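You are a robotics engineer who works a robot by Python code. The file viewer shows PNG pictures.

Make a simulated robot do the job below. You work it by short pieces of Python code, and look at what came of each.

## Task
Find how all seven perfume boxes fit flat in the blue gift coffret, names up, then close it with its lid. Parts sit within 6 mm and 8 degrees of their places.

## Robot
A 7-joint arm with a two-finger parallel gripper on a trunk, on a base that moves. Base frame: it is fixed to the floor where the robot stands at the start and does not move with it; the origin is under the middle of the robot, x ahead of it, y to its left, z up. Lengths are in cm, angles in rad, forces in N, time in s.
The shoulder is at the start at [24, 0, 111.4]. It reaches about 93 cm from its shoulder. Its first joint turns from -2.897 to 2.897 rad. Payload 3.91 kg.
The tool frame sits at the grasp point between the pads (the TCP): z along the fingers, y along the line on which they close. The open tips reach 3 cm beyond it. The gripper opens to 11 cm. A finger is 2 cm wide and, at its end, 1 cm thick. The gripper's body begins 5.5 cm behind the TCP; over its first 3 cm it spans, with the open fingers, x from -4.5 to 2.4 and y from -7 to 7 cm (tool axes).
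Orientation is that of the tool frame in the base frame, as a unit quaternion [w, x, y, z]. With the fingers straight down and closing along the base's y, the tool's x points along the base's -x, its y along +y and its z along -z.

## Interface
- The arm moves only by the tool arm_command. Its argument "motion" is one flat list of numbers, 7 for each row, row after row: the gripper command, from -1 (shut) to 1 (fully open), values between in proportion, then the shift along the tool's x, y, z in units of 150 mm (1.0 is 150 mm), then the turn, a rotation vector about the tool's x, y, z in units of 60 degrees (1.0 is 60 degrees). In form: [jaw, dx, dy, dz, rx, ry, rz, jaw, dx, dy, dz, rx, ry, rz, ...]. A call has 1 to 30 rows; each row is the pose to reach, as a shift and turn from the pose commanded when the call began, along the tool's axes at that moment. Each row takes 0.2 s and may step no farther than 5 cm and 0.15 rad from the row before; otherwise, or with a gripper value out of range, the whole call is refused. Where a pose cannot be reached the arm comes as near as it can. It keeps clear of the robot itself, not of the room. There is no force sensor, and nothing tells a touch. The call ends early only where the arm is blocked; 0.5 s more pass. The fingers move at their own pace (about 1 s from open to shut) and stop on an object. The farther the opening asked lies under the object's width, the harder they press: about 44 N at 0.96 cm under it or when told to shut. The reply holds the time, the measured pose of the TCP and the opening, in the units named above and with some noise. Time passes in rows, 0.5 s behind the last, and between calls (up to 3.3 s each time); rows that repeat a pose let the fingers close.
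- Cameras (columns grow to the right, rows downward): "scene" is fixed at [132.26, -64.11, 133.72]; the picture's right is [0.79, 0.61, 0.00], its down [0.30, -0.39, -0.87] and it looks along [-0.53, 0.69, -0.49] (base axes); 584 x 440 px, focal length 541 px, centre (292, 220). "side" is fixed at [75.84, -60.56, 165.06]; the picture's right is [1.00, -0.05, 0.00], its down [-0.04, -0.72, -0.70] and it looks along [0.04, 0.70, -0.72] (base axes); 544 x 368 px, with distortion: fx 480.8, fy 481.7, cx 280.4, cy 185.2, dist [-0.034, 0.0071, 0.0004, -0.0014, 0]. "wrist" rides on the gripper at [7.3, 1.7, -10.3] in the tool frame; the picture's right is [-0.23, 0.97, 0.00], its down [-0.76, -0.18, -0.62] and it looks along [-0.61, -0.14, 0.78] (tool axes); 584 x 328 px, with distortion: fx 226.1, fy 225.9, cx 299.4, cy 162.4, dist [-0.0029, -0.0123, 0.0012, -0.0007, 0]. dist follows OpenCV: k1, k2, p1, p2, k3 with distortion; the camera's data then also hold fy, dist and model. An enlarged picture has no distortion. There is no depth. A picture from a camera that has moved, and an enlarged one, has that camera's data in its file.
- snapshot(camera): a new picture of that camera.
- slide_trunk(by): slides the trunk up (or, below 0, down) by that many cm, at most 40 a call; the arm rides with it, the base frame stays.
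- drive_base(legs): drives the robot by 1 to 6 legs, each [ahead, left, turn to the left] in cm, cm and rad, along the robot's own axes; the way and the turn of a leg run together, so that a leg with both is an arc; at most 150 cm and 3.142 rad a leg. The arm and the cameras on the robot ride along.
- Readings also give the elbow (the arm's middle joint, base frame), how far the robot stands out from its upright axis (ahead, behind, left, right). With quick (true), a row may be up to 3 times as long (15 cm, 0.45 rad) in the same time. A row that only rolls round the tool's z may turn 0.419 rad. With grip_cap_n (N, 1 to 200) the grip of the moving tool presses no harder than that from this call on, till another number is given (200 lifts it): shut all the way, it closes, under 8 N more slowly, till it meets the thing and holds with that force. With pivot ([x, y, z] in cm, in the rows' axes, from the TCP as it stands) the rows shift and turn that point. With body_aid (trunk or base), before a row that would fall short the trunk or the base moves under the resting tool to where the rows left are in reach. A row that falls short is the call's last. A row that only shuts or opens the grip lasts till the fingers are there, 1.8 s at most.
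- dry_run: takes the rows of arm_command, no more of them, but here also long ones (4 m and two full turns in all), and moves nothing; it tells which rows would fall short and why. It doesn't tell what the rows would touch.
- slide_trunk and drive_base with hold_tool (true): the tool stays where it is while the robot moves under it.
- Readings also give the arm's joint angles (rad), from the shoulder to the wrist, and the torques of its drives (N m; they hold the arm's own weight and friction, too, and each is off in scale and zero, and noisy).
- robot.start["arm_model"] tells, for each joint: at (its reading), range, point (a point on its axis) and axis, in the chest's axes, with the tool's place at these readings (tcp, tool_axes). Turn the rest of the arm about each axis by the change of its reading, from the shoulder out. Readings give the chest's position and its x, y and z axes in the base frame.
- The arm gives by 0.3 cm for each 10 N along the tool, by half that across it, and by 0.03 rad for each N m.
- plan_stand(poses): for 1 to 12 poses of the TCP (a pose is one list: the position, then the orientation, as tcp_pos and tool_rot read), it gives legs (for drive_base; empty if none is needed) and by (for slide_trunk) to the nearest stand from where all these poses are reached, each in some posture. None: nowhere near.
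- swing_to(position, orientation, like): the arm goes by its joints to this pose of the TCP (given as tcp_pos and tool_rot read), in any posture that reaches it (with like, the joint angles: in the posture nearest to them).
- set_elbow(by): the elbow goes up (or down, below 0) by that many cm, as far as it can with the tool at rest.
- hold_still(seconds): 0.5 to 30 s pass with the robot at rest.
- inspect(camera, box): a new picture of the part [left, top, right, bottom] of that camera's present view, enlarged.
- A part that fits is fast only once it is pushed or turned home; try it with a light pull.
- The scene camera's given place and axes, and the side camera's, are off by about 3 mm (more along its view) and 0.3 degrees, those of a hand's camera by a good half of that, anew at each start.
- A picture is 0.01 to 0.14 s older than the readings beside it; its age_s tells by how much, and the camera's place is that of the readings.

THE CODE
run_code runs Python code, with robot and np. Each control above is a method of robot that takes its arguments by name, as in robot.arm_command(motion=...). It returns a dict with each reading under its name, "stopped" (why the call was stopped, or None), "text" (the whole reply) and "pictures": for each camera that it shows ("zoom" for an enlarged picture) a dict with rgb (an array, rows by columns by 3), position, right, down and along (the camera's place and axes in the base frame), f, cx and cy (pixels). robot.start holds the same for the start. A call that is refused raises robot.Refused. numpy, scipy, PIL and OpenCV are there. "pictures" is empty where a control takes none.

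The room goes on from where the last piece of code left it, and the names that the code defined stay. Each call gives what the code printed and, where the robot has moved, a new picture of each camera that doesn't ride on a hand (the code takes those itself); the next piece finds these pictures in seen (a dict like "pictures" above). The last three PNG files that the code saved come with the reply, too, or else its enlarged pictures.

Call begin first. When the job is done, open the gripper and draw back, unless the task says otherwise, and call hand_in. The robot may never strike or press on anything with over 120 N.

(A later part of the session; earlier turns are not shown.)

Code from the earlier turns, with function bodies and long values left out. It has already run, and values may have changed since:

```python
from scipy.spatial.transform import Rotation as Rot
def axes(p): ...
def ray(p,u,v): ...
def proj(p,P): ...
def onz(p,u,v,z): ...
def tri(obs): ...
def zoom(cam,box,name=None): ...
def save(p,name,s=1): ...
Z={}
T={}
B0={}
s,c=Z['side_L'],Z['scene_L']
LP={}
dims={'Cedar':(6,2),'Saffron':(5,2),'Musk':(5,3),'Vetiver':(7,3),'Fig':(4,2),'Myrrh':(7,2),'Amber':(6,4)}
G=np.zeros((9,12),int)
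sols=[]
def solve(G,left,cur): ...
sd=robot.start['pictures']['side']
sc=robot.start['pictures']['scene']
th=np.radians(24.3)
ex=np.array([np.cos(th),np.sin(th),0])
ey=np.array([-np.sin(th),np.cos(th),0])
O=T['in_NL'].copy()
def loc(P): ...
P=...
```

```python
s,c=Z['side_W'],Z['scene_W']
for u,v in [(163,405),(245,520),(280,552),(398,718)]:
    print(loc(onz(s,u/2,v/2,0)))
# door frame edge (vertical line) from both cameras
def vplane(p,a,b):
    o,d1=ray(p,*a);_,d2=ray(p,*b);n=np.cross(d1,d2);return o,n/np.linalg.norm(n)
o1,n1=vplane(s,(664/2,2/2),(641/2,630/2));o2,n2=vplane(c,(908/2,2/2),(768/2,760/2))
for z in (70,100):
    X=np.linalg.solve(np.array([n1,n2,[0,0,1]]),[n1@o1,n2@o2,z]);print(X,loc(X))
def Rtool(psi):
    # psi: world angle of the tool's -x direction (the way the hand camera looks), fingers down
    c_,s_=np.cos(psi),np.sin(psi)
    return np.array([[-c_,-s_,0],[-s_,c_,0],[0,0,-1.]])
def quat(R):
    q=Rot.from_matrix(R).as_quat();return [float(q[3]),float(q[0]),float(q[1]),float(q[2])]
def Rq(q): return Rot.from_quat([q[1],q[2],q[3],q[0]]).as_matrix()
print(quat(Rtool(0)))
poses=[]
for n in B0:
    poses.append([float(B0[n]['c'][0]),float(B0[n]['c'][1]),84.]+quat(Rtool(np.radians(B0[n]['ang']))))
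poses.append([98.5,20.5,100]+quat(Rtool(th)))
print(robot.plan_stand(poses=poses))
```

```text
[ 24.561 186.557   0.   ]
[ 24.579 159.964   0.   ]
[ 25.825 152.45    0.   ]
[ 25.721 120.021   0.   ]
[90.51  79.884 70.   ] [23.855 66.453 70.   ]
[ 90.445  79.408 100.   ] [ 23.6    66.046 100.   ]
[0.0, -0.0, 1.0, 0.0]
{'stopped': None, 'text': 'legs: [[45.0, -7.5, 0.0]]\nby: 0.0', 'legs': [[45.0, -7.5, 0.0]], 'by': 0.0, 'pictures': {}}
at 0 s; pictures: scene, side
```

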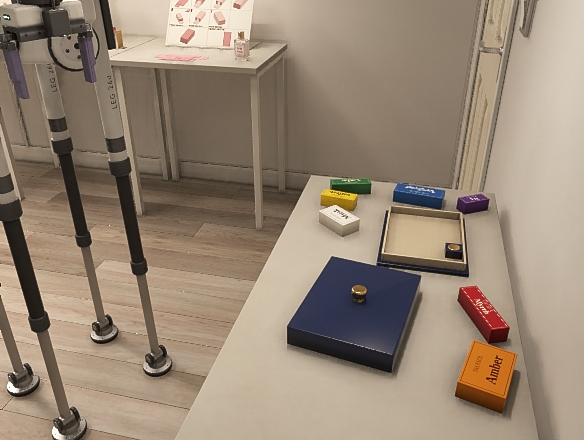

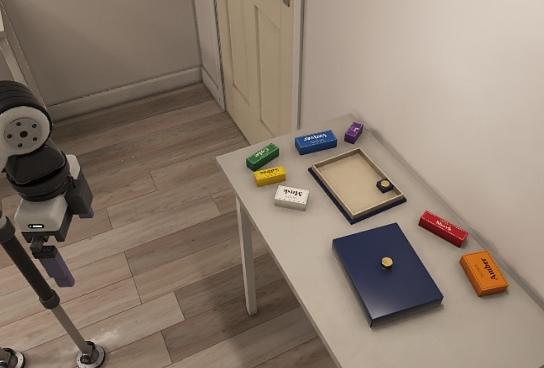

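```python
w0=robot.start['pictures']['wrist']
for u,v in [(190,133),(60,50),(0,15),(290,113),(412,28),(323,150),(435,82)]:
    P=onz(w0,u,v,0);print((u,v),P,loc(P))
AM=robot.start['arm_model']
q0=np.array(AM['at']);PT=np.array(AM['point']);AX=np.array(AM['axis']);AX/=np.linalg.norm(AX,axis=1)[:,None];RG=np.array(AM['range'])
def fk(q):
    R=np.eye(3);t=np.zeros(3);pts=[]
    for i in range(7):
        pts.append(R@PT[i]+t)
        Ri=Rot.from_rotvec(AX[i]*(q[i]-q0[i])).as_matrix()
        t=R@(PT[i]-Ri@PT[i])+t;R=R@Ri
    return R@np.array(AM['tcp'])+t,R@np.array(AM['tool_axes']).T,np.array(pts)
from scipy.optimize import least_squares
def ik(p,R,qi,w=0.02):
    def f(q):
        a,b,_=fk(q);return np.r_[a-p,20*Rot.from_matrix(b@R.T).as_rotvec(),w*(q-qi)]
    r=least_squares(f,np.clip(qi,RG[:,0]+.02,RG[:,1]-.02),bounds=(RG[:,0]+.01,RG[:,1]-.01));return r.x,np.linalg.norm(r.fun[:6])
# chest at local (-49,3); chest axes = local axes
for nm,qi in [('right',q0),('left',np.array([-1.2,1.9,0.97,1.8,1.035,1.9,0]))]:
  for tgt,psi in [((6.75,9,85),0),((6.75,9,85),90),((6.75,9,85),-90),((15.6,-25,85),0),((-9.7,27,85),17)]:
    p=np.array([tgt[0]+49,tgt[1]-3,tgt[2]-111.4]);q,e=ik(p,Rtool(np.radians(psi)),qi)
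    print(nm,tgt,psi,q,round(e,3),'elbow',fk(q)[2][3]+[-49,3,111.4])
print(loc(np.array(sd['position'])),loc(np.array(sc['position'])))
```

```text
(190, 133) [  98.473 -100.025   -0.   ] [ -42.923 -100.794   -0.   ]
(60, 50) [  38.195 -139.77     0.   ] [-114.216 -112.212    0.   ]
(0, 15) [  14.42  -158.644   -0.   ] [-143.652 -119.63    -0.   ]
(290, 113) [ 99.63  -35.216   0.   ] [-15.198 -42.203   0.   ]
(412, 28) [70.08  32.264  0.   ] [-14.362  31.459   0.   ]
(323, 150) [130.7   -20.645   0.   ] [ 19.115 -41.709   0.   ]
(435, 82) [99.647 46.259  0.   ] [18.345 32.047  0.   ]
right (6.75, 9, 85) 0 [ 0.851  1.394 -1.605  1.94  -1.748  1.603 -2.052] 0.0 elbow [-12.991 -21.307 104.957]
right (6.75, 9, 85) 90 [ 0.575  2.154 -2.26   2.164 -1.747  0.716 -2.992] 6.733 elbow [-11.266 -11.73  129.363]
right (6.75, 9, 85) -90 [ 0.85   1.275 -1.523  1.94  -1.832  1.719 -0.507] 0.0 elbow [-13.586 -20.587 101.074]
right (15.6, -25, 85) 0 [ 1.126  1.457 -1.579  1.297 -1.678  1.532 -2.968] 0.0 elbow [-20.418 -27.766 107.279]
right (-9.7, 27, 85) 17 [ 0.446  1.33  -1.626  2.22  -1.796  1.673 -1.668] 0.0 elbow [ -5.969  -8.867 102.627]
left (6.75, 9, 85) 0 [-1.099  1.539  1.703  1.94   1.648  1.459  2.295] 0.0 elbow [-19.542  33.456 109.786]
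left (6.75, 9, 85) 90 [-1.103  1.505  1.68   1.939  1.671  1.493  0.727] 0.0 elbow [-19.691  33.469 108.651]
left (6.75, 9, 85) -90 [-1.111  1.292  1.534  1.94   1.819  1.703 -2.378] 0.0 elbow [-20.477  32.492 101.608]
left (15.6, -25, 85) 0 [-0.177  1.492  1.625  1.296  1.632  1.497  2.018] 0.0 elbow [ -3.064   5.841 108.354]
left (-9.7, 27, 85) 17 [-1.783  1.61   1.763  2.22   1.656  1.394  2.404] 0.0 elbow [-43.188  38.926 112.135]
[-47.31  -55.512 165.06 ] [  2.65  -81.965 133.72 ]
at 0 s; pictures: none, as the robot has not moved
```

```python
p=np.array([48.,0,-2]);q,e=ik(p,Rtool(np.radians(45)),np.array([-1.2,1.6,1.6,2.0,1.6,1.5,1.5]));print(q,e)
try:
    r=robot.swing_to(position=[62.,0,109.4],orientation=quat(Rtool(np.radians(45))),like=[float(x) for x in q]);print(r['text'])
except robot.Refused as ex_: print('refused',ex_)
```

```text
[-1.121  1.869  1.212  2.088  1.131  1.717  1.301] 1.2091821345221928e-05
refused it found no way there; nothing moved
at 0 s; pictures: scene, side
```

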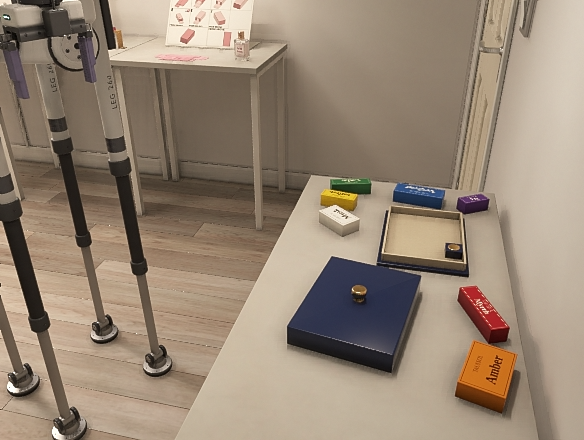

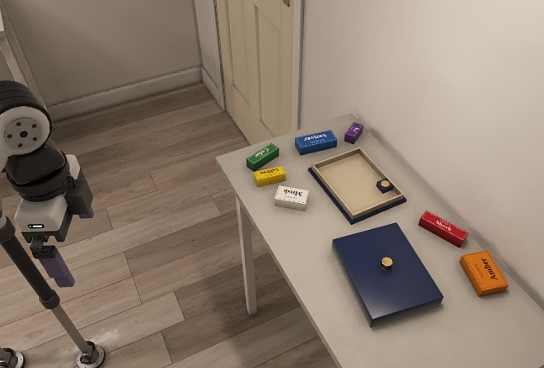

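```python
qa=np.array([1.761,1.742,-0.969,2.25,-1.035,1.904,-0.3])
qb=np.array([0.9,1.45,-1.3,1.8,-1.4,1.7,0.0])
qc=np.array([0.4,0.9,-0.7,1.7,-0.7,1.7,0.0])
qd=np.array([0,0.7,0,1.7,0,1.7,0.0])
qe=np.array([-0.4,0.9,0.7,1.7,0.7,1.7,0.0])
qf=np.array([-1.0,1.6,1.45,1.9,1.4,1.6,0.3])
CH=np.array([14,0,111.4])
for q in [qa,qb,qc,qd,qe,qf]:
    a,R,pts=fk(q);print(a+CH,R[:,2],'elbow',pts[3]+CH,'wrist',pts[5]+CH, loc(a+CH))
```

```text
[ 48.941 -17.687 112.475] [ 0.    -0.001 -1.   ] elbow [ 20.213 -35.053 119.506] wrist [ 48.931 -17.672 132.975] [-54.184  -5.368 112.475]
[72.255  3.664 98.372] [-0.076  0.262 -0.962] elbow [ 48.953 -25.973 108.003] wrist [ 73.807  -1.709 118.094] [-24.149   4.498  98.372]
[ 61.487  19.55  113.496] [-0.731  0.682 -0.   ] elbow [52.408 -9.545 91.135] wrist [ 76.478   5.567 113.508] [-27.426  23.407 113.496]
[ 60.02    0.004 122.088] [-0.818 -0.     0.575] elbow [49.892 -0.004 86.134] wrist [ 76.797  -0.001 110.307] [-36.806   6.196 122.088]
[ 61.471 -19.55  113.501] [-0.731 -0.682 -0.001] elbow [52.405  9.538 91.128] wrist [ 76.468  -5.574 113.506] [-43.53  -12.222 113.501]
[70.502 -0.116 96.527] [-0.035 -0.123 -0.992] elbow [ 46.386  28.381 112.867] wrist [ 71.231   2.401 116.858] [-27.302   1.774  96.527]
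at 0 s; pictures: none, as the robot has not moved
```

```python
path=[np.array([1.6,1.6,-1.1,2.2,-1.3,1.5,-1.6]),
np.array([1.1,1.1,-1.0,2.1,-1.4,0.9,-1.0]),
np.array([0.55,0.7,-0.5,2.05,-1.4,0.4,-0.6]),
np.array([0,0.55,0,2.05,-1.4,0.0,-0.4]),
np.array([-0.55,0.7,0.5,2.05,-1.4,-0.4,-0.4]),
np.array([-1.1,1.15,1.0,2.1,-1.5,-0.9,-0.5]),
np.array([-1.4,1.65,1.25,2.1,-1.8,-1.6,-0.6])]
for q in path:
    a,R,pts=fk(q);print(a+CH,R[:,2],'elbow',pts[3]+CH,'wrist',pts[5]+CH, loc(a+CH))
for q in path:
    a,R,pts=fk(q)
    try:
        r=robot.swing_to(position=[float(x) for x in a+CH],orientation=quat(R),like=[float(x) for x in q]);print(r['joint angles'],r['tcp_pos'],r['stopped'],r['time_s'])
        if r['stopped']:break
    except robot.Refused as ex_: print('refused',ex_);break
print(r['text'])
```

```text
[ 61.666 -13.569 109.019] [ 0.354  0.221 -0.909] elbow [ 26.094 -36.019 114.055] wrist [ 54.416 -18.096 127.653] [-40.891  -6.851 109.019]
[ 73.38    7.175 116.209] [ 0.469  0.869 -0.158] elbow [ 41.594 -28.022  96.771] wrist [ 63.766 -10.638 119.453] [-21.678   7.234 116.209]
[ 75.878   6.22  129.409] [0.438 0.569 0.696] elbow [ 46.677 -11.922  85.858] wrist [ 66.897  -5.442 115.14 ] [-19.795   5.336 129.409]
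[ 77.971  -0.006 129.145] [ 0.515 -0.     0.857] elbow [45.826 -0.004 82.549] wrist [ 67.401  -0.004 111.58 ] [-20.45   -1.199 129.145]
[ 78.229  -5.492 128.267] [ 0.553 -0.533  0.641] elbow [46.676 11.914 85.854] wrist [ 66.896   5.434 115.136] [-22.472  -6.305 128.267]
[ 76.365  -5.162 116.438] [ 0.624 -0.752 -0.213] elbow [41.907 28.632 98.425] wrist [ 63.567  10.244 120.809] [-24.035  -5.238 116.438]
[ 64.564  11.037 104.403] [ 0.154 -0.132 -0.979] elbow [ 33.386  34.714 115.349] wrist [ 61.407  13.742 124.477] [-28.124  14.382 104.403]
[1.593, 1.614, -1.087, 2.189, -1.285, 1.508, -1.599] [61.62, -13.49, 108.94] None 1.7
refused it found no way there; nothing moved
time_s: 1.7
tcp_pos: [61.62, -13.49, 108.94]
tool_rot: [0.115, 0.418, 0.884, 0.178]
width: 10.99
joint angles: [1.593, 1.614, -1.087, 2.189, -1.285, 1.508, -1.599]
joint torques: [0.7, 12.3, 7.95, -1.98, -0.08, -0.48, -0.05]
elbow: [26.24, -35.96, 113.85]
trunk travel left (down, up): [-62.9, 5.4]
robot x, y, heading: [-0.08, -0.15, -0.002]
stands out: [67.9, 34.0, 34.0, 42.7]
chest position: [13.94, -0.01, 110.81]
chest axes: [[1.0, 0.0, 0.0], [0.0, 1.0, 0.0], [0.0, 0.0, 1.0]]
at 2 s; pictures: scene, side
```

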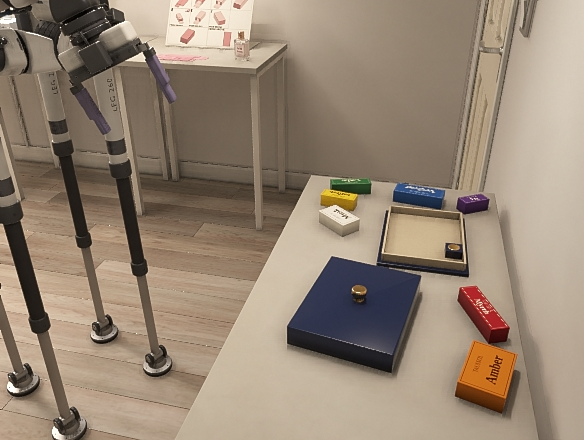

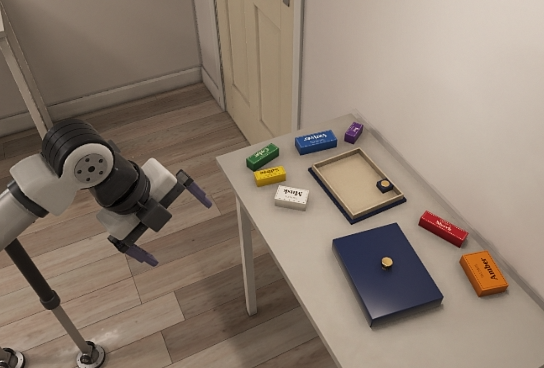

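```python
last=r
def swingq(q):
    global last
    a,R,pts=fk(q);ch=np.array(last['chest position']);CA=np.array(last['chest axes']).T
    try:
        last=robot.swing_to(position=[float(x) for x in CA@a+ch],orientation=quat(CA@R),like=[float(x) for x in q]);print(np.round(q,2),last['joint angles'],last['tcp_pos'],last['stopped'],last['time_s'],last['chest position'])
        return not last['stopped']
    except robot.Refused as ex_: print('refused',np.round(q,2),ex_);return False
for f in (0.33,0.66,1):
    if not swingq(path[0]*(1-f)+path[1]*f):break
```

```text
[ 1.43  1.43 -1.07  2.17 -1.33  1.3  -1.4 ] [1.59, 1.803, -1.276, 2.169, -1.045, 0.93, -1.567] [67.03, -6.04, 110.33] None 3.1 [14.03, -0.0, 110.96]
[ 1.27  1.27 -1.03  2.13 -1.37  1.1  -1.2 ] [1.436, 1.669, -1.29, 2.129, -0.99, 0.71, -1.408] [70.69, 1.02, 113.19] None 4.1 [14.02, -0.01, 110.96]
[ 1.1  1.1 -1.   2.1 -1.4  0.9 -1. ] [1.281, 1.48, -1.307, 2.103, -0.965, 0.504, -1.255] [73.36, 7.22, 115.82] None 5.2 [13.95, 0.03, 111.39]
at 5 s; pictures: scene, side
```

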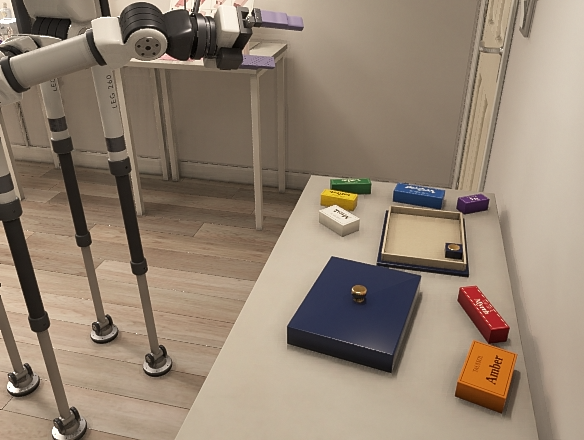

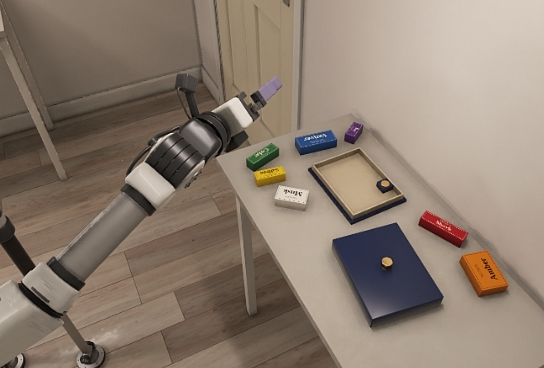

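```python
print(last['text'])
Z['h1']=zoom('scene',[120,0,320,100],'a.png')
Z['h2']=zoom('side',[120,60,300,200],'b.png')
H1=last
last=robot.set_elbow(by=-22);print(last['text'])
```

```text
time_s: 5.2
tcp_pos: [73.36, 7.22, 115.82]
tool_rot: [-0.115, 0.474, 0.596, 0.638]
width: 10.99
joint angles: [1.281, 1.48, -1.307, 2.103, -0.965, 0.504, -1.255]
joint torques: [0.86, 13.38, 9.79, -0.38, 0.27, -1.04, -0.18]
elbow: [37.78, -33.21, 109.38]
trunk travel left (down, up): [-62.3, 6.0]
robot x, y, heading: [-0.08, -0.15, -0.002]
stands out: [79.9, 34.0, 34.0, 40.7]
chest position: [13.95, 0.03, 111.39]
chest axes: [[1.0, -0.0001, 0.0002], [0.0001, 1.0, 0.0001], [-0.0002, -0.0001, 1.0]]
time_s: 7.1
tcp_pos: [73.39, 7.24, 115.79]
tool_rot: [-0.115, 0.474, 0.595, 0.638]
width: 10.99
joint angles: [0.623, 0.75, -0.414, 2.101, -1.703, 1.405, -1.002]
joint torques: [1.11, 14.52, 3.61, 3.96, 0.3, -1.16, -0.12]
elbow: [46.64, -14.45, 87.14]
trunk travel left (down, up): [-63.0, 5.3]
robot x, y, heading: [-0.08, -0.15, -0.002]
stands out: [79.9, 34.0, 34.0, 34.0]
chest position: [13.98, 0.07, 111.43]
chest axes: [[1.0, 0.0, -0.0001], [0.0, 1.0, -0.0003], [0.0001, 0.0003, 1.0]]
at 7 s; pictures: scene, side, a.png, b.png
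```

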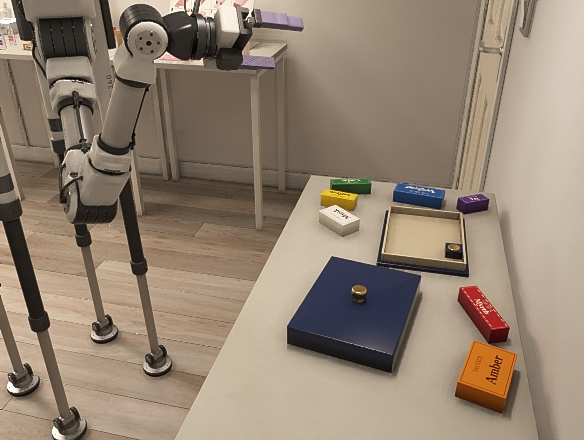

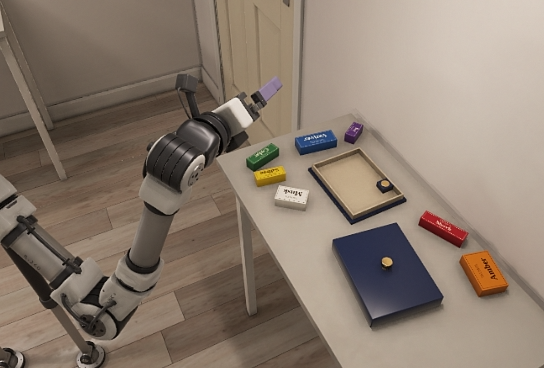

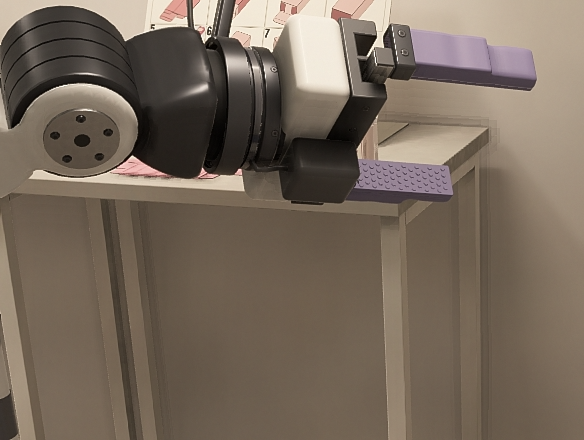

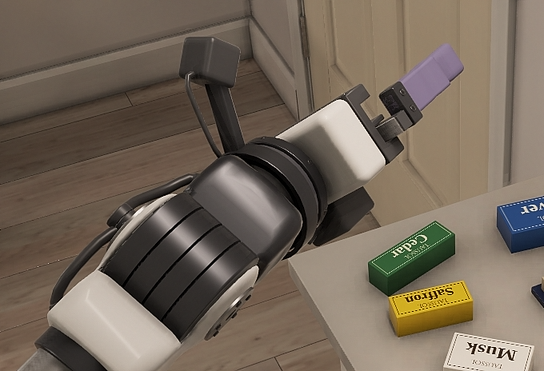

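```python
for q in [np.array([0.2,0.6,-0.15,2.05,-1.55,0.6,-0.7]),np.array([-0.2,0.6,0.15,2.05,-1.45,0.0,-0.5]),path[4]]:
    if not swingq(q):break
print(last['text'])
```

```text
[ 0.2   0.6  -0.15  2.05 -1.55  0.6  -0.7 ] [1.089, 1.833, -1.674, 2.049, -1.403, -0.956, 0.037] [76.11, 9.11, 127.56] None 10.7 [13.97, 0.03, 111.4]
refused [-0.2   0.6   0.15  2.05 -1.45  0.   -0.5 ] it found no way there; nothing moved
time_s: 10.7
tcp_pos: [76.11, 9.11, 127.56]
tool_rot: [-0.422, 0.357, 0.181, 0.813]
width: 10.99
joint angles: [1.089, 1.833, -1.674, 2.049, -1.403, -0.956, 0.037]
joint torques: [-0.57, 13.44, 9.71, -1.84, 0.0, -0.76, -0.1]
elbow: [43.06, -29.31, 120.34]
trunk travel left (down, up): [-63.0, 5.3]
robot x, y, heading: [-0.08, -0.15, -0.002]
stands out: [83.0, 34.0, 34.0, 36.8]
chest position: [13.97, 0.03, 111.4]
chest axes: [[1.0, 0.0, 0.0], [0.0, 1.0, 0.0001], [0.0, -0.0001, 1.0]]
at 11 s; pictures: scene, side
```

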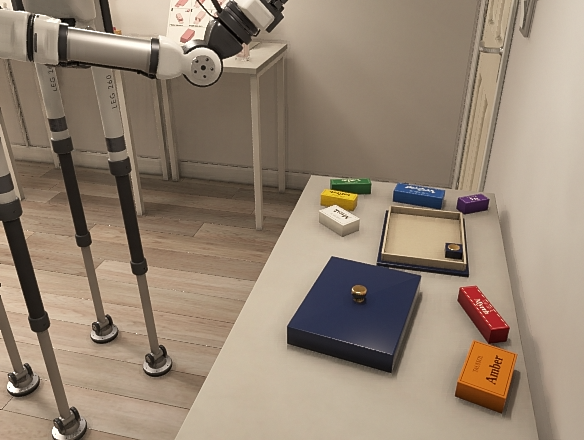

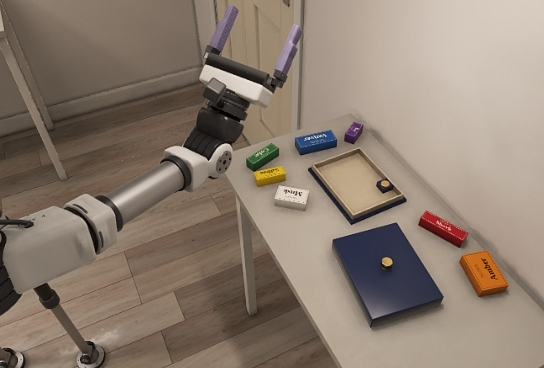

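```python
last=robot.set_elbow(by=-40);print(last['joint angles'],last['elbow'],last['stopped'])
qn=np.array(last['joint angles']);a,R,_=fk(qn)
ql,e=ik(a,R,np.array([-1.1,1.5,1.5,2.05,-1.0,1.0,-2.0]));print(ql,e)
ql2,e=ik(a,R,np.array([-1.1,1.5,1.5,2.05,-2.2,1.0,-1.0]));print(ql2,e)
```

```text
[0.929, 0.99, -1.084, 2.049, -2.615, -0.133, 0.73] [45.05, -22.9, 93.25] None
[-0.869  1.159  1.236  2.049 -2.057  1.536 -0.938] 5.012618084167851e-05
[-0.895  1.238  1.296  2.049 -2.108  1.609 -0.979] 1.6962658080836902e-05
at 13 s; pictures: scene, side
```

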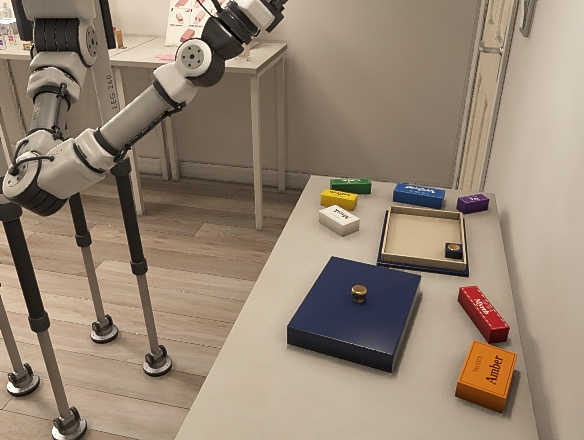

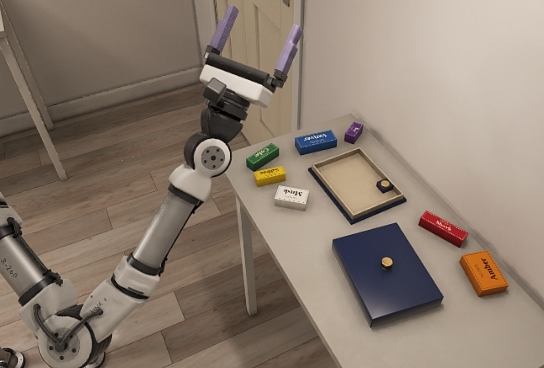

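```python
cands=[np.array([-1.1,1.75,1.6,2.0,-1.6,-0.3,-0.3]),np.array([-1.1,1.75,1.6,2.0,-1.8,0.6,-0.3]),np.array([-1.0,1.75,1.6,2.0,-2.1,1.5,-0.5]),np.array([-0.8,1.7,1.6,1.7,-1.6,-0.9,-0.3]),np.array([-1.0,1.75,1.5,2.0,-1.7,-1.5,-0.3])]
for q in cands:
    a,R,pts=fk(q);print(a+CH,R[:,2],pts[3]+CH)
    if swingq(q): break
print(last['text'])
```

```text
[ 80.977  -9.884 106.678] [ 0.608 -0.693 -0.388] [ 43.221  29.993 117.707]
[-1.1   1.75  1.6   2.   -1.6  -0.3  -0.3 ] [-1.103, 1.686, 1.553, 1.998, -1.573, -0.367, -0.288] [80.98, -9.88, 106.6] None 18.6 [14.04, -0.06, 111.13]
time_s: 18.6
tcp_pos: [80.98, -9.88, 106.6]
tool_rot: [0.484, 0.28, 0.783, -0.271]
width: 10.99
joint angles: [-1.103, 1.686, 1.553, 1.998, -1.573, -0.367, -0.288]
joint torques: [0.11, 14.21, -9.13, -1.56, -0.01, 1.11, -0.08]
elbow: [43.38, 30.23, 115.23]
trunk travel left (down, up): [-63.0, 5.3]
robot x, y, heading: [-0.08, -0.15, -0.002]
stands out: [87.7, 34.0, 37.3, 34.0]
chest position: [14.04, -0.06, 111.13]
chest axes: [[1.0, 0.0, -0.0001], [0.0, 1.0, 0.0001], [0.0001, -0.0001, 1.0]]
at 19 s; pictures: scene, side
```

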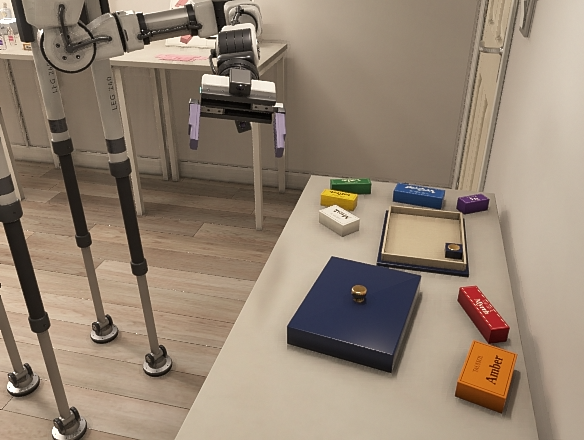

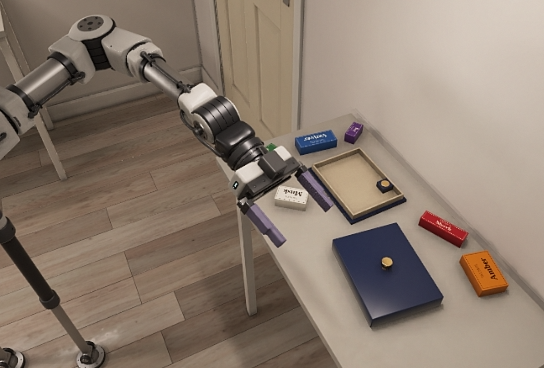

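```python
JAW=1.0
def jaw_of(w): return float(np.clip(2*w/11.0-1,-1,1))
def meas(r=None):
    r=r or last; return np.array(r['tcp_pos'],float),Rq(r['tool_rot'])
CP,CR=meas()
def resync():
    global CP,CR
    CP,CR=meas()
def goto(p=None,R=None,jaw=None,step=2.5,rstep=0.12,hold=0,verbose=True,**kw):
    """straight move from the tracked commanded pose"""
    global CP,CR,JAW,last
    p=CP.copy() if p is None else np.array(p,float);R=CR.copy() if R is None else R
    if jaw is not None: JAW=jaw
    P0,R0=CP.copy(),CR.copy()
    rv=Rot.from_matrix(R0.T@R).as_rotvec()
    n=int(max(1,np.ceil(np.linalg.norm(p-P0)/step),np.ceil(np.linalg.norm(rv)/rstep)))
    way=[(P0+(p-P0)*k/n,R0@Rot.from_rotvec(rv*k/n).as_matrix()) for k in range(1,n+1)]+[(p,R)]*hold
    while way:
        part,way=way[:24],way[24:]
        m=[]
        for a,b in part: m+=[JAW]+list(CR.T@(a-CP)/15.)+list(Rot.from_matrix(CR.T@b).as_rotvec()/(np.pi/3))
        last=robot.arm_command(motion=[float(x) for x in m],**kw)
        CP,CR=part[-1][0].copy(),part[-1][1].copy()
        if last['stopped']:
            print('STOPPED',last['stopped'],last['text']);resync();raise RuntimeError('stopped')
    a,b=meas()
    if verbose: print('at',loc(a),'err',a-CP,'rot err',np.degrees(Rot.from_matrix(b@CR.T).as_rotvec()),'w',last['width'],'q',last['joint angles'],'t',last['time_s'])
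    return last
def W(x,y,z): return np.array([O[0],O[1],0])+x*ex+y*ey+np.array([0,0,z])
def RL(psi_deg): return Rtool(th+np.radians(psi_deg))
goto([66,0,108],Rtool(0))
tgt=W(-62,3,0);print(tgt)
```

```text
at [-31.511   3.659 108.26 ] err [-0.11 -0.13  0.26] rot err [-0.115  0.229  0.229] w 10.99 q [-1.061, 1.901, 1.316, 1.979, -1.979, -1.662, -0.983] t 21.3
[ 38.374 -13.277   0.   ]
at 21 s; pictures: scene, side
```

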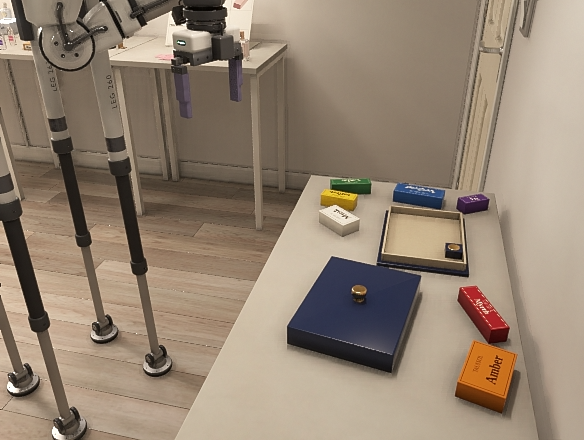

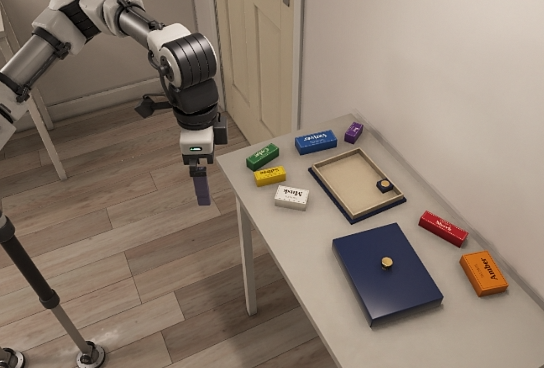

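```python
last=robot.drive_base(legs=[[0,0,0.42],[0,-27.9,0],[29.5,0,0]]);print(last['text']);resync()
print(loc(np.array(last['robot x, y, heading'])),loc(CP))
p=robot.snapshot(camera='wrist')['pictures']['wrist'];save(p,'a.png',2)
```

```text
time_s: 25.4
tcp_pos: [61.39, 24.63, 108.18]
tool_rot: [-0.002, -0.213, 0.977, -0.001]
width: 10.99
joint angles: [-1.061, 1.901, 1.318, 1.979, -1.979, -1.66, -0.981]
joint torques: [-0.33, 13.14, -7.53, -2.85, -0.05, 0.03, -0.09]
elbow: [29.05, 40.77, 124.17]
trunk travel left (down, up): [-63.0, 5.2]
robot x, y, heading: [1.23, -2.6, 0.427]
stands out: [71.1, 34.0, 34.9, 34.0]
chest position: [13.91, 3.06, 111.5]
chest axes: [[0.9108, 0.4128, 0.0], [-0.4128, 0.9108, 0.0], [0.0, 0.0, 1.0]]
stopped in leg 2: the robot was blocked (the scanner: something stands in the base's way); the commanded pose is now the measured one
[-91.459  28.016   0.427] [-25.423  28.077 108.18 ]
at 25 s; pictures: scene, side, a.png
```

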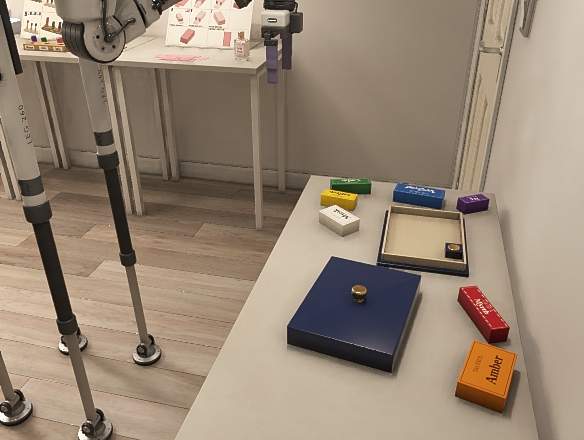

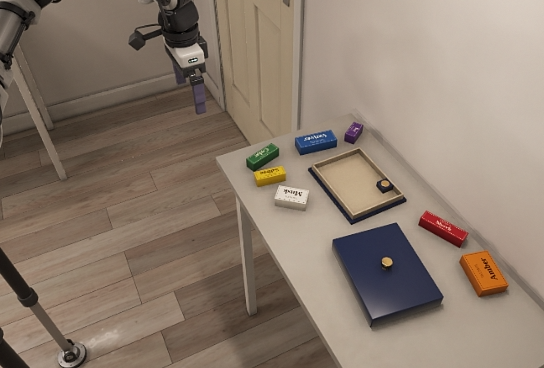

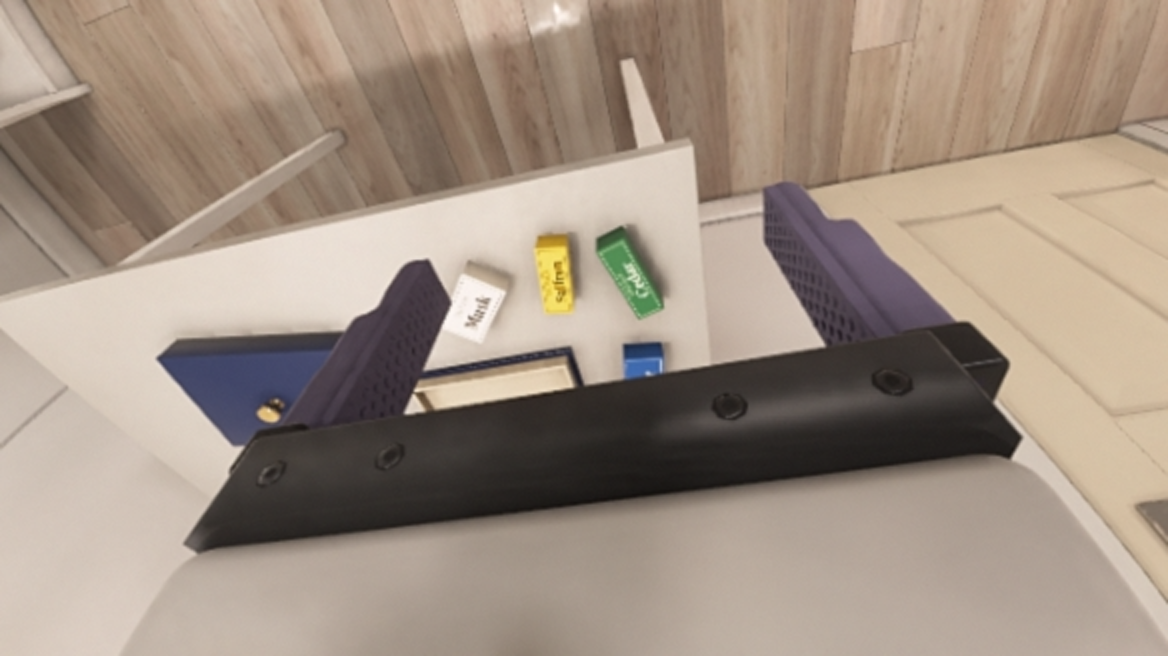

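```python
goto(W(-32,15,110),RL(-135))
p=robot.snapshot(camera='wrist')['pictures']['wrist'];save(p,'a.png',2);wl=p
```

```text
at [-32.065  15.068 109.84 ] err [-0.087  0.035 -0.16 ] rot err [-0.036  0.254 -0.236] w 10.99 q [-0.759, 1.847, 1.189, 2.089, -2.009, -1.751, 0.937] t 29.9
at 30 s; pictures: scene, side, a.png
```

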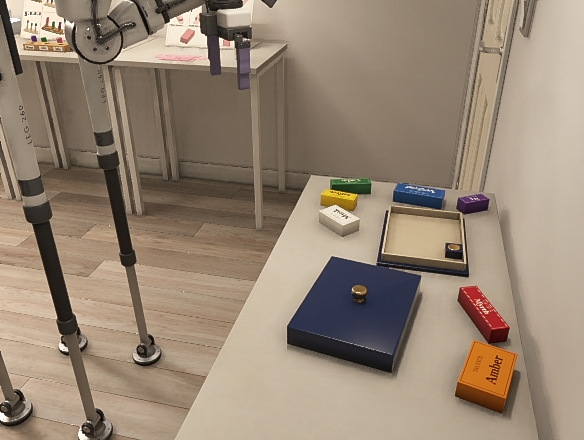

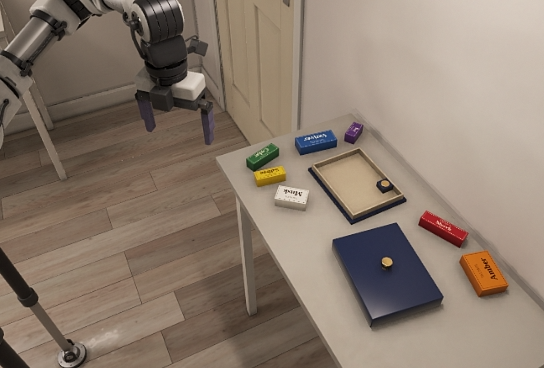

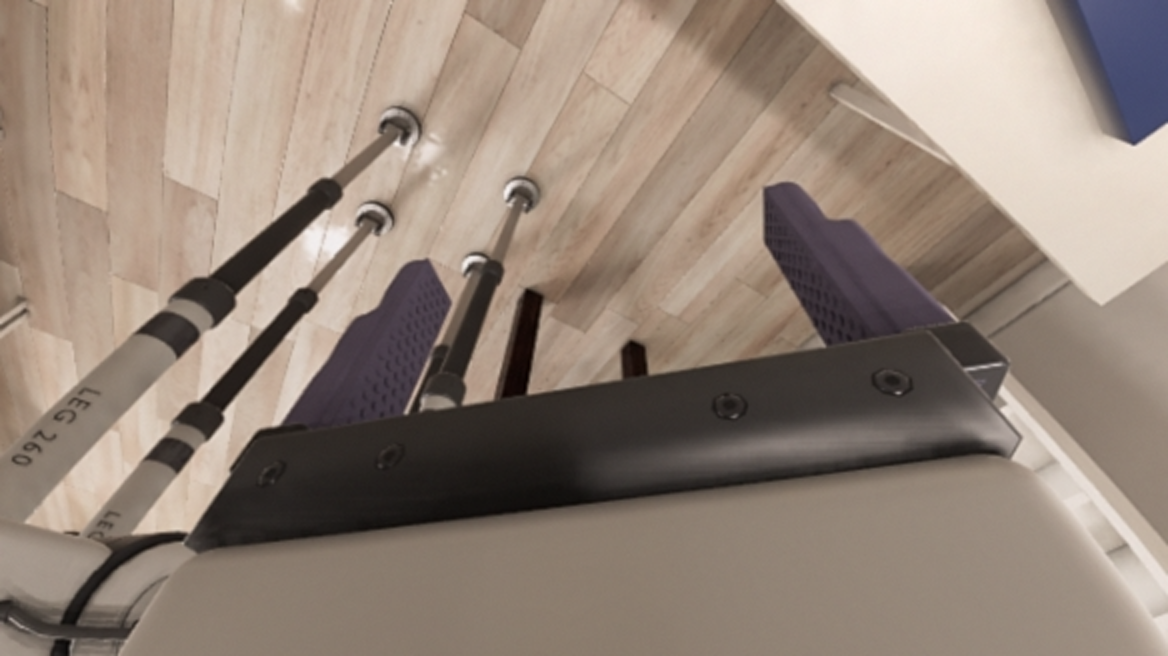

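```python
for u,v in [(533,292),(634,343),(399,125),(520,193),(374,217),(476,266),(835,90)]:
    print((u,v),loc(onz(wl,u/2,v/2,0)))
goto(W(-32,15,112),RL(-125)@Rot.from_rotvec([0,-np.radians(32),0]).as_matrix())
p=robot.snapshot(camera='wrist')['pictures']['wrist'];save(p,'a.png',2);wl2=p
```

```text
(533, 292) [-107.296   -5.831    0.   ]
(634, 343) [-108.116  -45.74     0.   ]
(399, 125) [-79.129  45.842   0.   ]
(520, 193) [-79.366  12.054   0.   ]
(374, 217) [-107.84   44.66    0.  ]
(476, 266) [-107.813   13.492    0.   ]
(835, 90) [-15.751 -41.299   0.   ]
at [-32.053  14.876 111.92 ] err [ 0.003 -0.135 -0.08 ] rot err [-0.165 -0.062 -0.166] w 10.99 q [-0.848, 1.609, 1.108, 1.974, -2.265, -1.642, 0.888] t 31.4
at 31 s; pictures: scene, side, a.png
```

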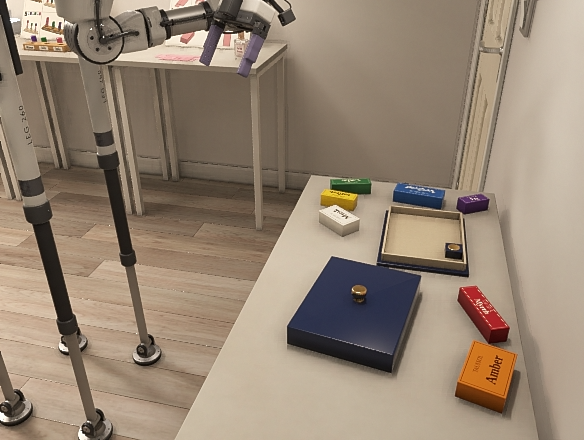

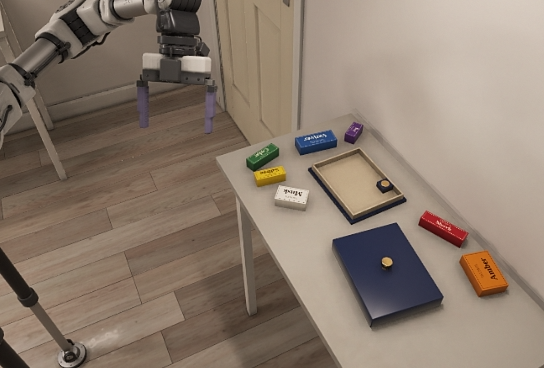

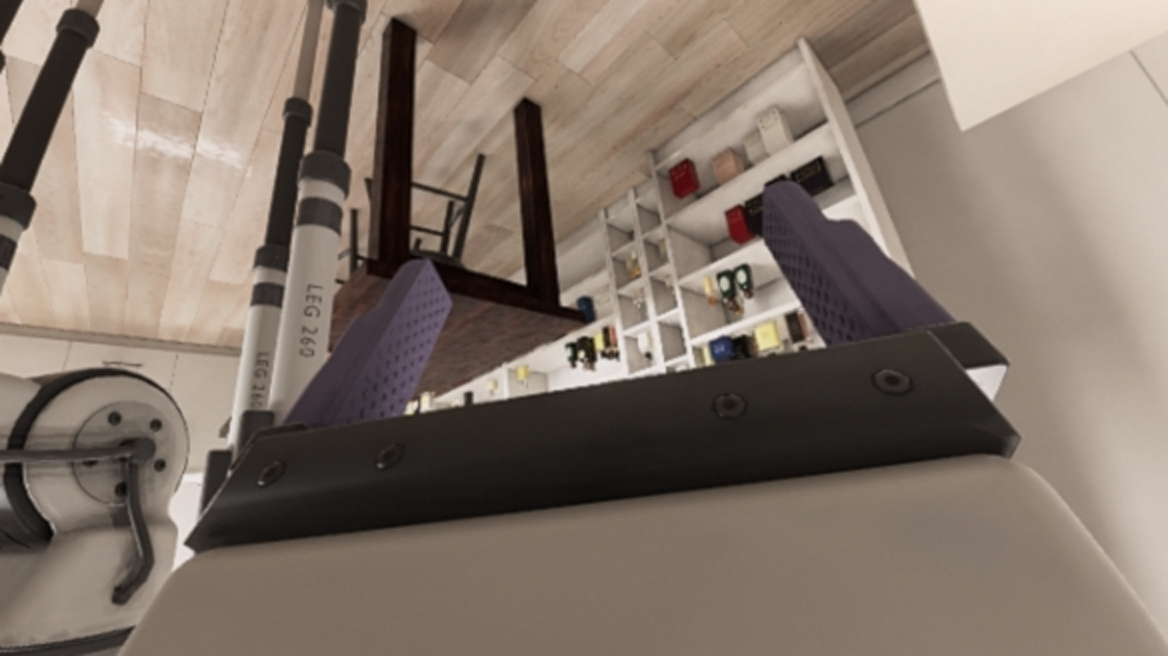

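```python
for z in (60,74): print(loc(onz(wl2,585/2,322/2,z)),loc(onz(wl2,365/2,270/2,z)))
goto(W(-28,25,108),RL(0))
last=robot.drive_base(legs=[[31,0,-0.003]]);print(last['text']);resync()
print(loc(np.array(last['robot x, y, heading'])),loc(CP))
if not last['stopped']:
    last=robot.drive_base(legs=[[0,-24,0]]);print(last['text']);resync()
    print(loc(np.array(last['robot x, y, heading'])),loc(CP))
```

```text
[-132.476  -83.153   60.   ] [-129.897   -8.374   60.   ]
[-105.773  -56.924   74.   ] [-103.829   -0.55    74.   ]
at [-28.143  24.993 107.9  ] err [-0.128 -0.065 -0.1  ] rot err [ 0.024 -0.112 -0.062] w 10.99 q [-1.042, 1.916, 1.297, 2.072, -2.002, -1.63, -1.089] t 35.7
time_s: 38.1
tcp_pos: [88.73, 33.39, 107.94]
tool_rot: [0.002, -0.209, 0.978, 0.001]
width: 10.99
joint angles: [-1.042, 1.918, 1.295, 2.072, -2.002, -1.63, -1.089]
joint torques: [-0.11, 12.33, -7.34, -3.21, 0.03, -0.02, -0.07]
elbow: [58.73, 53.11, 124.58]
trunk travel left (down, up): [-63.1, 5.1]
robot x, y, heading: [30.03, 10.16, 0.428]
stands out: [68.1, 34.0, 34.1, 34.0]
chest position: [42.62, 16.11, 111.65]
chest axes: [[0.9114, 0.4116, -0.0003], [-0.4116, 0.9114, 0.0], [0.0003, 0.0001, 1.0]]
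[-59.959  27.794   0.428] [  3.099  24.81  107.94 ]
time_s: 40.4
tcp_pos: [98.76, 11.04, 107.78]
tool_rot: [0.001, -0.207, 0.978, 0.001]
width: 10.99
joint angles: [-1.04, 1.918, 1.295, 2.072, -2.002, -1.63, -1.089]
joint torques: [-0.12, 11.82, -7.48, -2.82, 0.01, -0.01, -0.1]
elbow: [68.68, 30.93, 124.47]
trunk travel left (down, up): [-63.1, 5.1]
robot x, y, heading: [40.22, -11.75, 0.424]
stands out: [68.1, 34.0, 34.0, 34.0]
chest position: [52.62, -6.31, 111.58]
chest axes: [[0.9117, 0.4108, 0.0], [-0.4108, 0.9117, 0.001], [0.0004, -0.0009, 1.0]]
[-59.689   3.632   0.424] [  3.043   0.313 107.78 ]
at 40 s; pictures: scene, side
```

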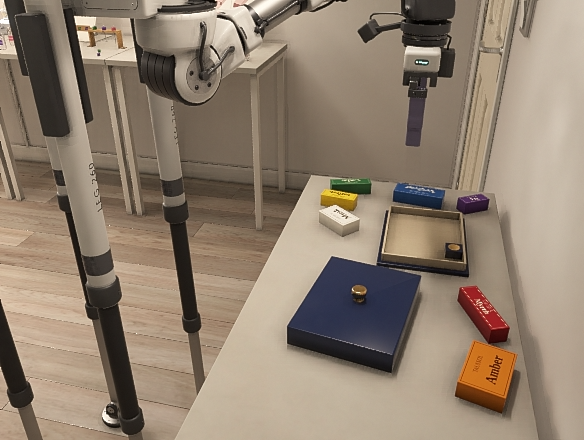

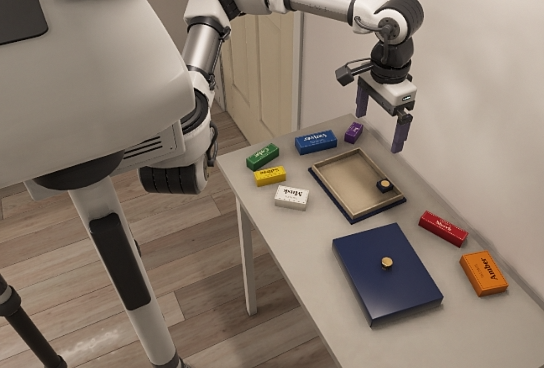

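```python
rs=[robot.hold_still(seconds=0.5) for i in range(8)]
for r in rs: print(r['tcp_pos'],r['tool_rot'],r['joint angles'],r['chest position'],r['time_s'])
for i in range(3):
    r=robot.snapshot(camera='wrist');p=r['pictures']['wrist'];print(r.keys(),p['position'],p['along'],p['right'])
last=rs[-1];CP=np.mean([r['tcp_pos'] for r in rs],0);CR=Rot.from_matrix([Rq(r['tool_rot']) for r in rs]).mean().as_matrix()
goto(W(4,9,100),RL(0))
p=robot.snapshot(camera='wrist')['pictures']['wrist'];save(p,'a.png',2)
p=zoom('wrist',[200,10,420,190]);save(p,'b.png',2);print({a:b for a,b in p.items() if a!='rgb'},p['rgb'].shape)
```

```text
[98.83, 11.24, 107.94] [0.001, -0.207, 0.978, 0.0] [-1.042, 1.918, 1.295, 2.072, -2.002, -1.63, -1.089] [52.53, -6.17, 111.66] 40.9
[98.84, 11.23, 107.93] [0.001, -0.207, 0.978, 0.0] [-1.042, 1.918, 1.295, 2.072, -2.002, -1.63, -1.089] [52.54, -6.18, 111.66] 41.5
[98.84, 11.22, 107.93] [0.001, -0.207, 0.978, 0.0] [-1.042, 1.918, 1.295, 2.072, -2.002, -1.63, -1.089] [52.54, -6.19, 111.66] 42.0
[98.84, 11.22, 107.93] [0.001, -0.207, 0.978, 0.0] [-1.042, 1.918, 1.295, 2.072, -2.002, -1.63, -1.089] [52.54, -6.18, 111.66] 42.5
[98.84, 11.22, 107.93] [0.001, -0.207, 0.978, 0.0] [-1.042, 1.918, 1.295, 2.072, -2.002, -1.63, -1.089] [52.54, -6.18, 111.66] 43.0
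[98.84, 11.22, 107.93] [0.001, -0.207, 0.978, 0.0] [-1.042, 1.918, 1.295, 2.072, -2.002, -1.63, -1.089] [52.54, -6.18, 111.66] 43.5
[98.84, 11.22, 107.93] [0.001, -0.207, 0.978, 0.0] [-1.042, 1.918, 1.295, 2.072, -2.002, -1.63, -1.089] [52.54, -6.18, 111.66] 44.0
[98.84, 11.22, 107.93] [0.001, -0.207, 0.978, 0.0] [-1.042, 1.918, 1.295, 2.072, -2.002, -1.63, -1.089] [52.54, -6.18, 111.66] 44.5
dict_keys(['stopped', 'text', 'taken', 'pictures']) [ 91.37   9.78 118.15] [ 0.614  0.119 -0.78 ] [-0.19   0.982  0.001]
dict_keys(['stopped', 'text', 'taken', 'pictures']) [ 91.37   9.78 118.15] [ 0.614  0.119 -0.78 ] [-0.19   0.982  0.001]
dict_keys(['stopped', 'text', 'taken', 'pictures']) [ 91.37   9.78 118.15] [ 0.614  0.119 -0.78 ] [-0.19   0.982  0.001]
at [ 3.796  9.124 99.98 ] err [-0.237  0.029 -0.02 ] rot err [-0.088 -0.136  0.186] w 10.99 q [-1.223, 1.775, 1.435, 2.121, -1.815, -1.576, -0.915] t 46.4
{'position': array([ 88.5 ,  17.8 , 110.38]), 'right': array([-0.196,  0.981, -0.001]), 'down': array([0.765, 0.153, 0.625]), 'along': array([ 0.613,  0.122, -0.78 ]), 'f': 406.2, 'cx': 272.0, 'cy': 277.6, 'age_s': 0.043} (327, 584, 3)
at 46 s; pictures: scene, side, a.png, b.png
```

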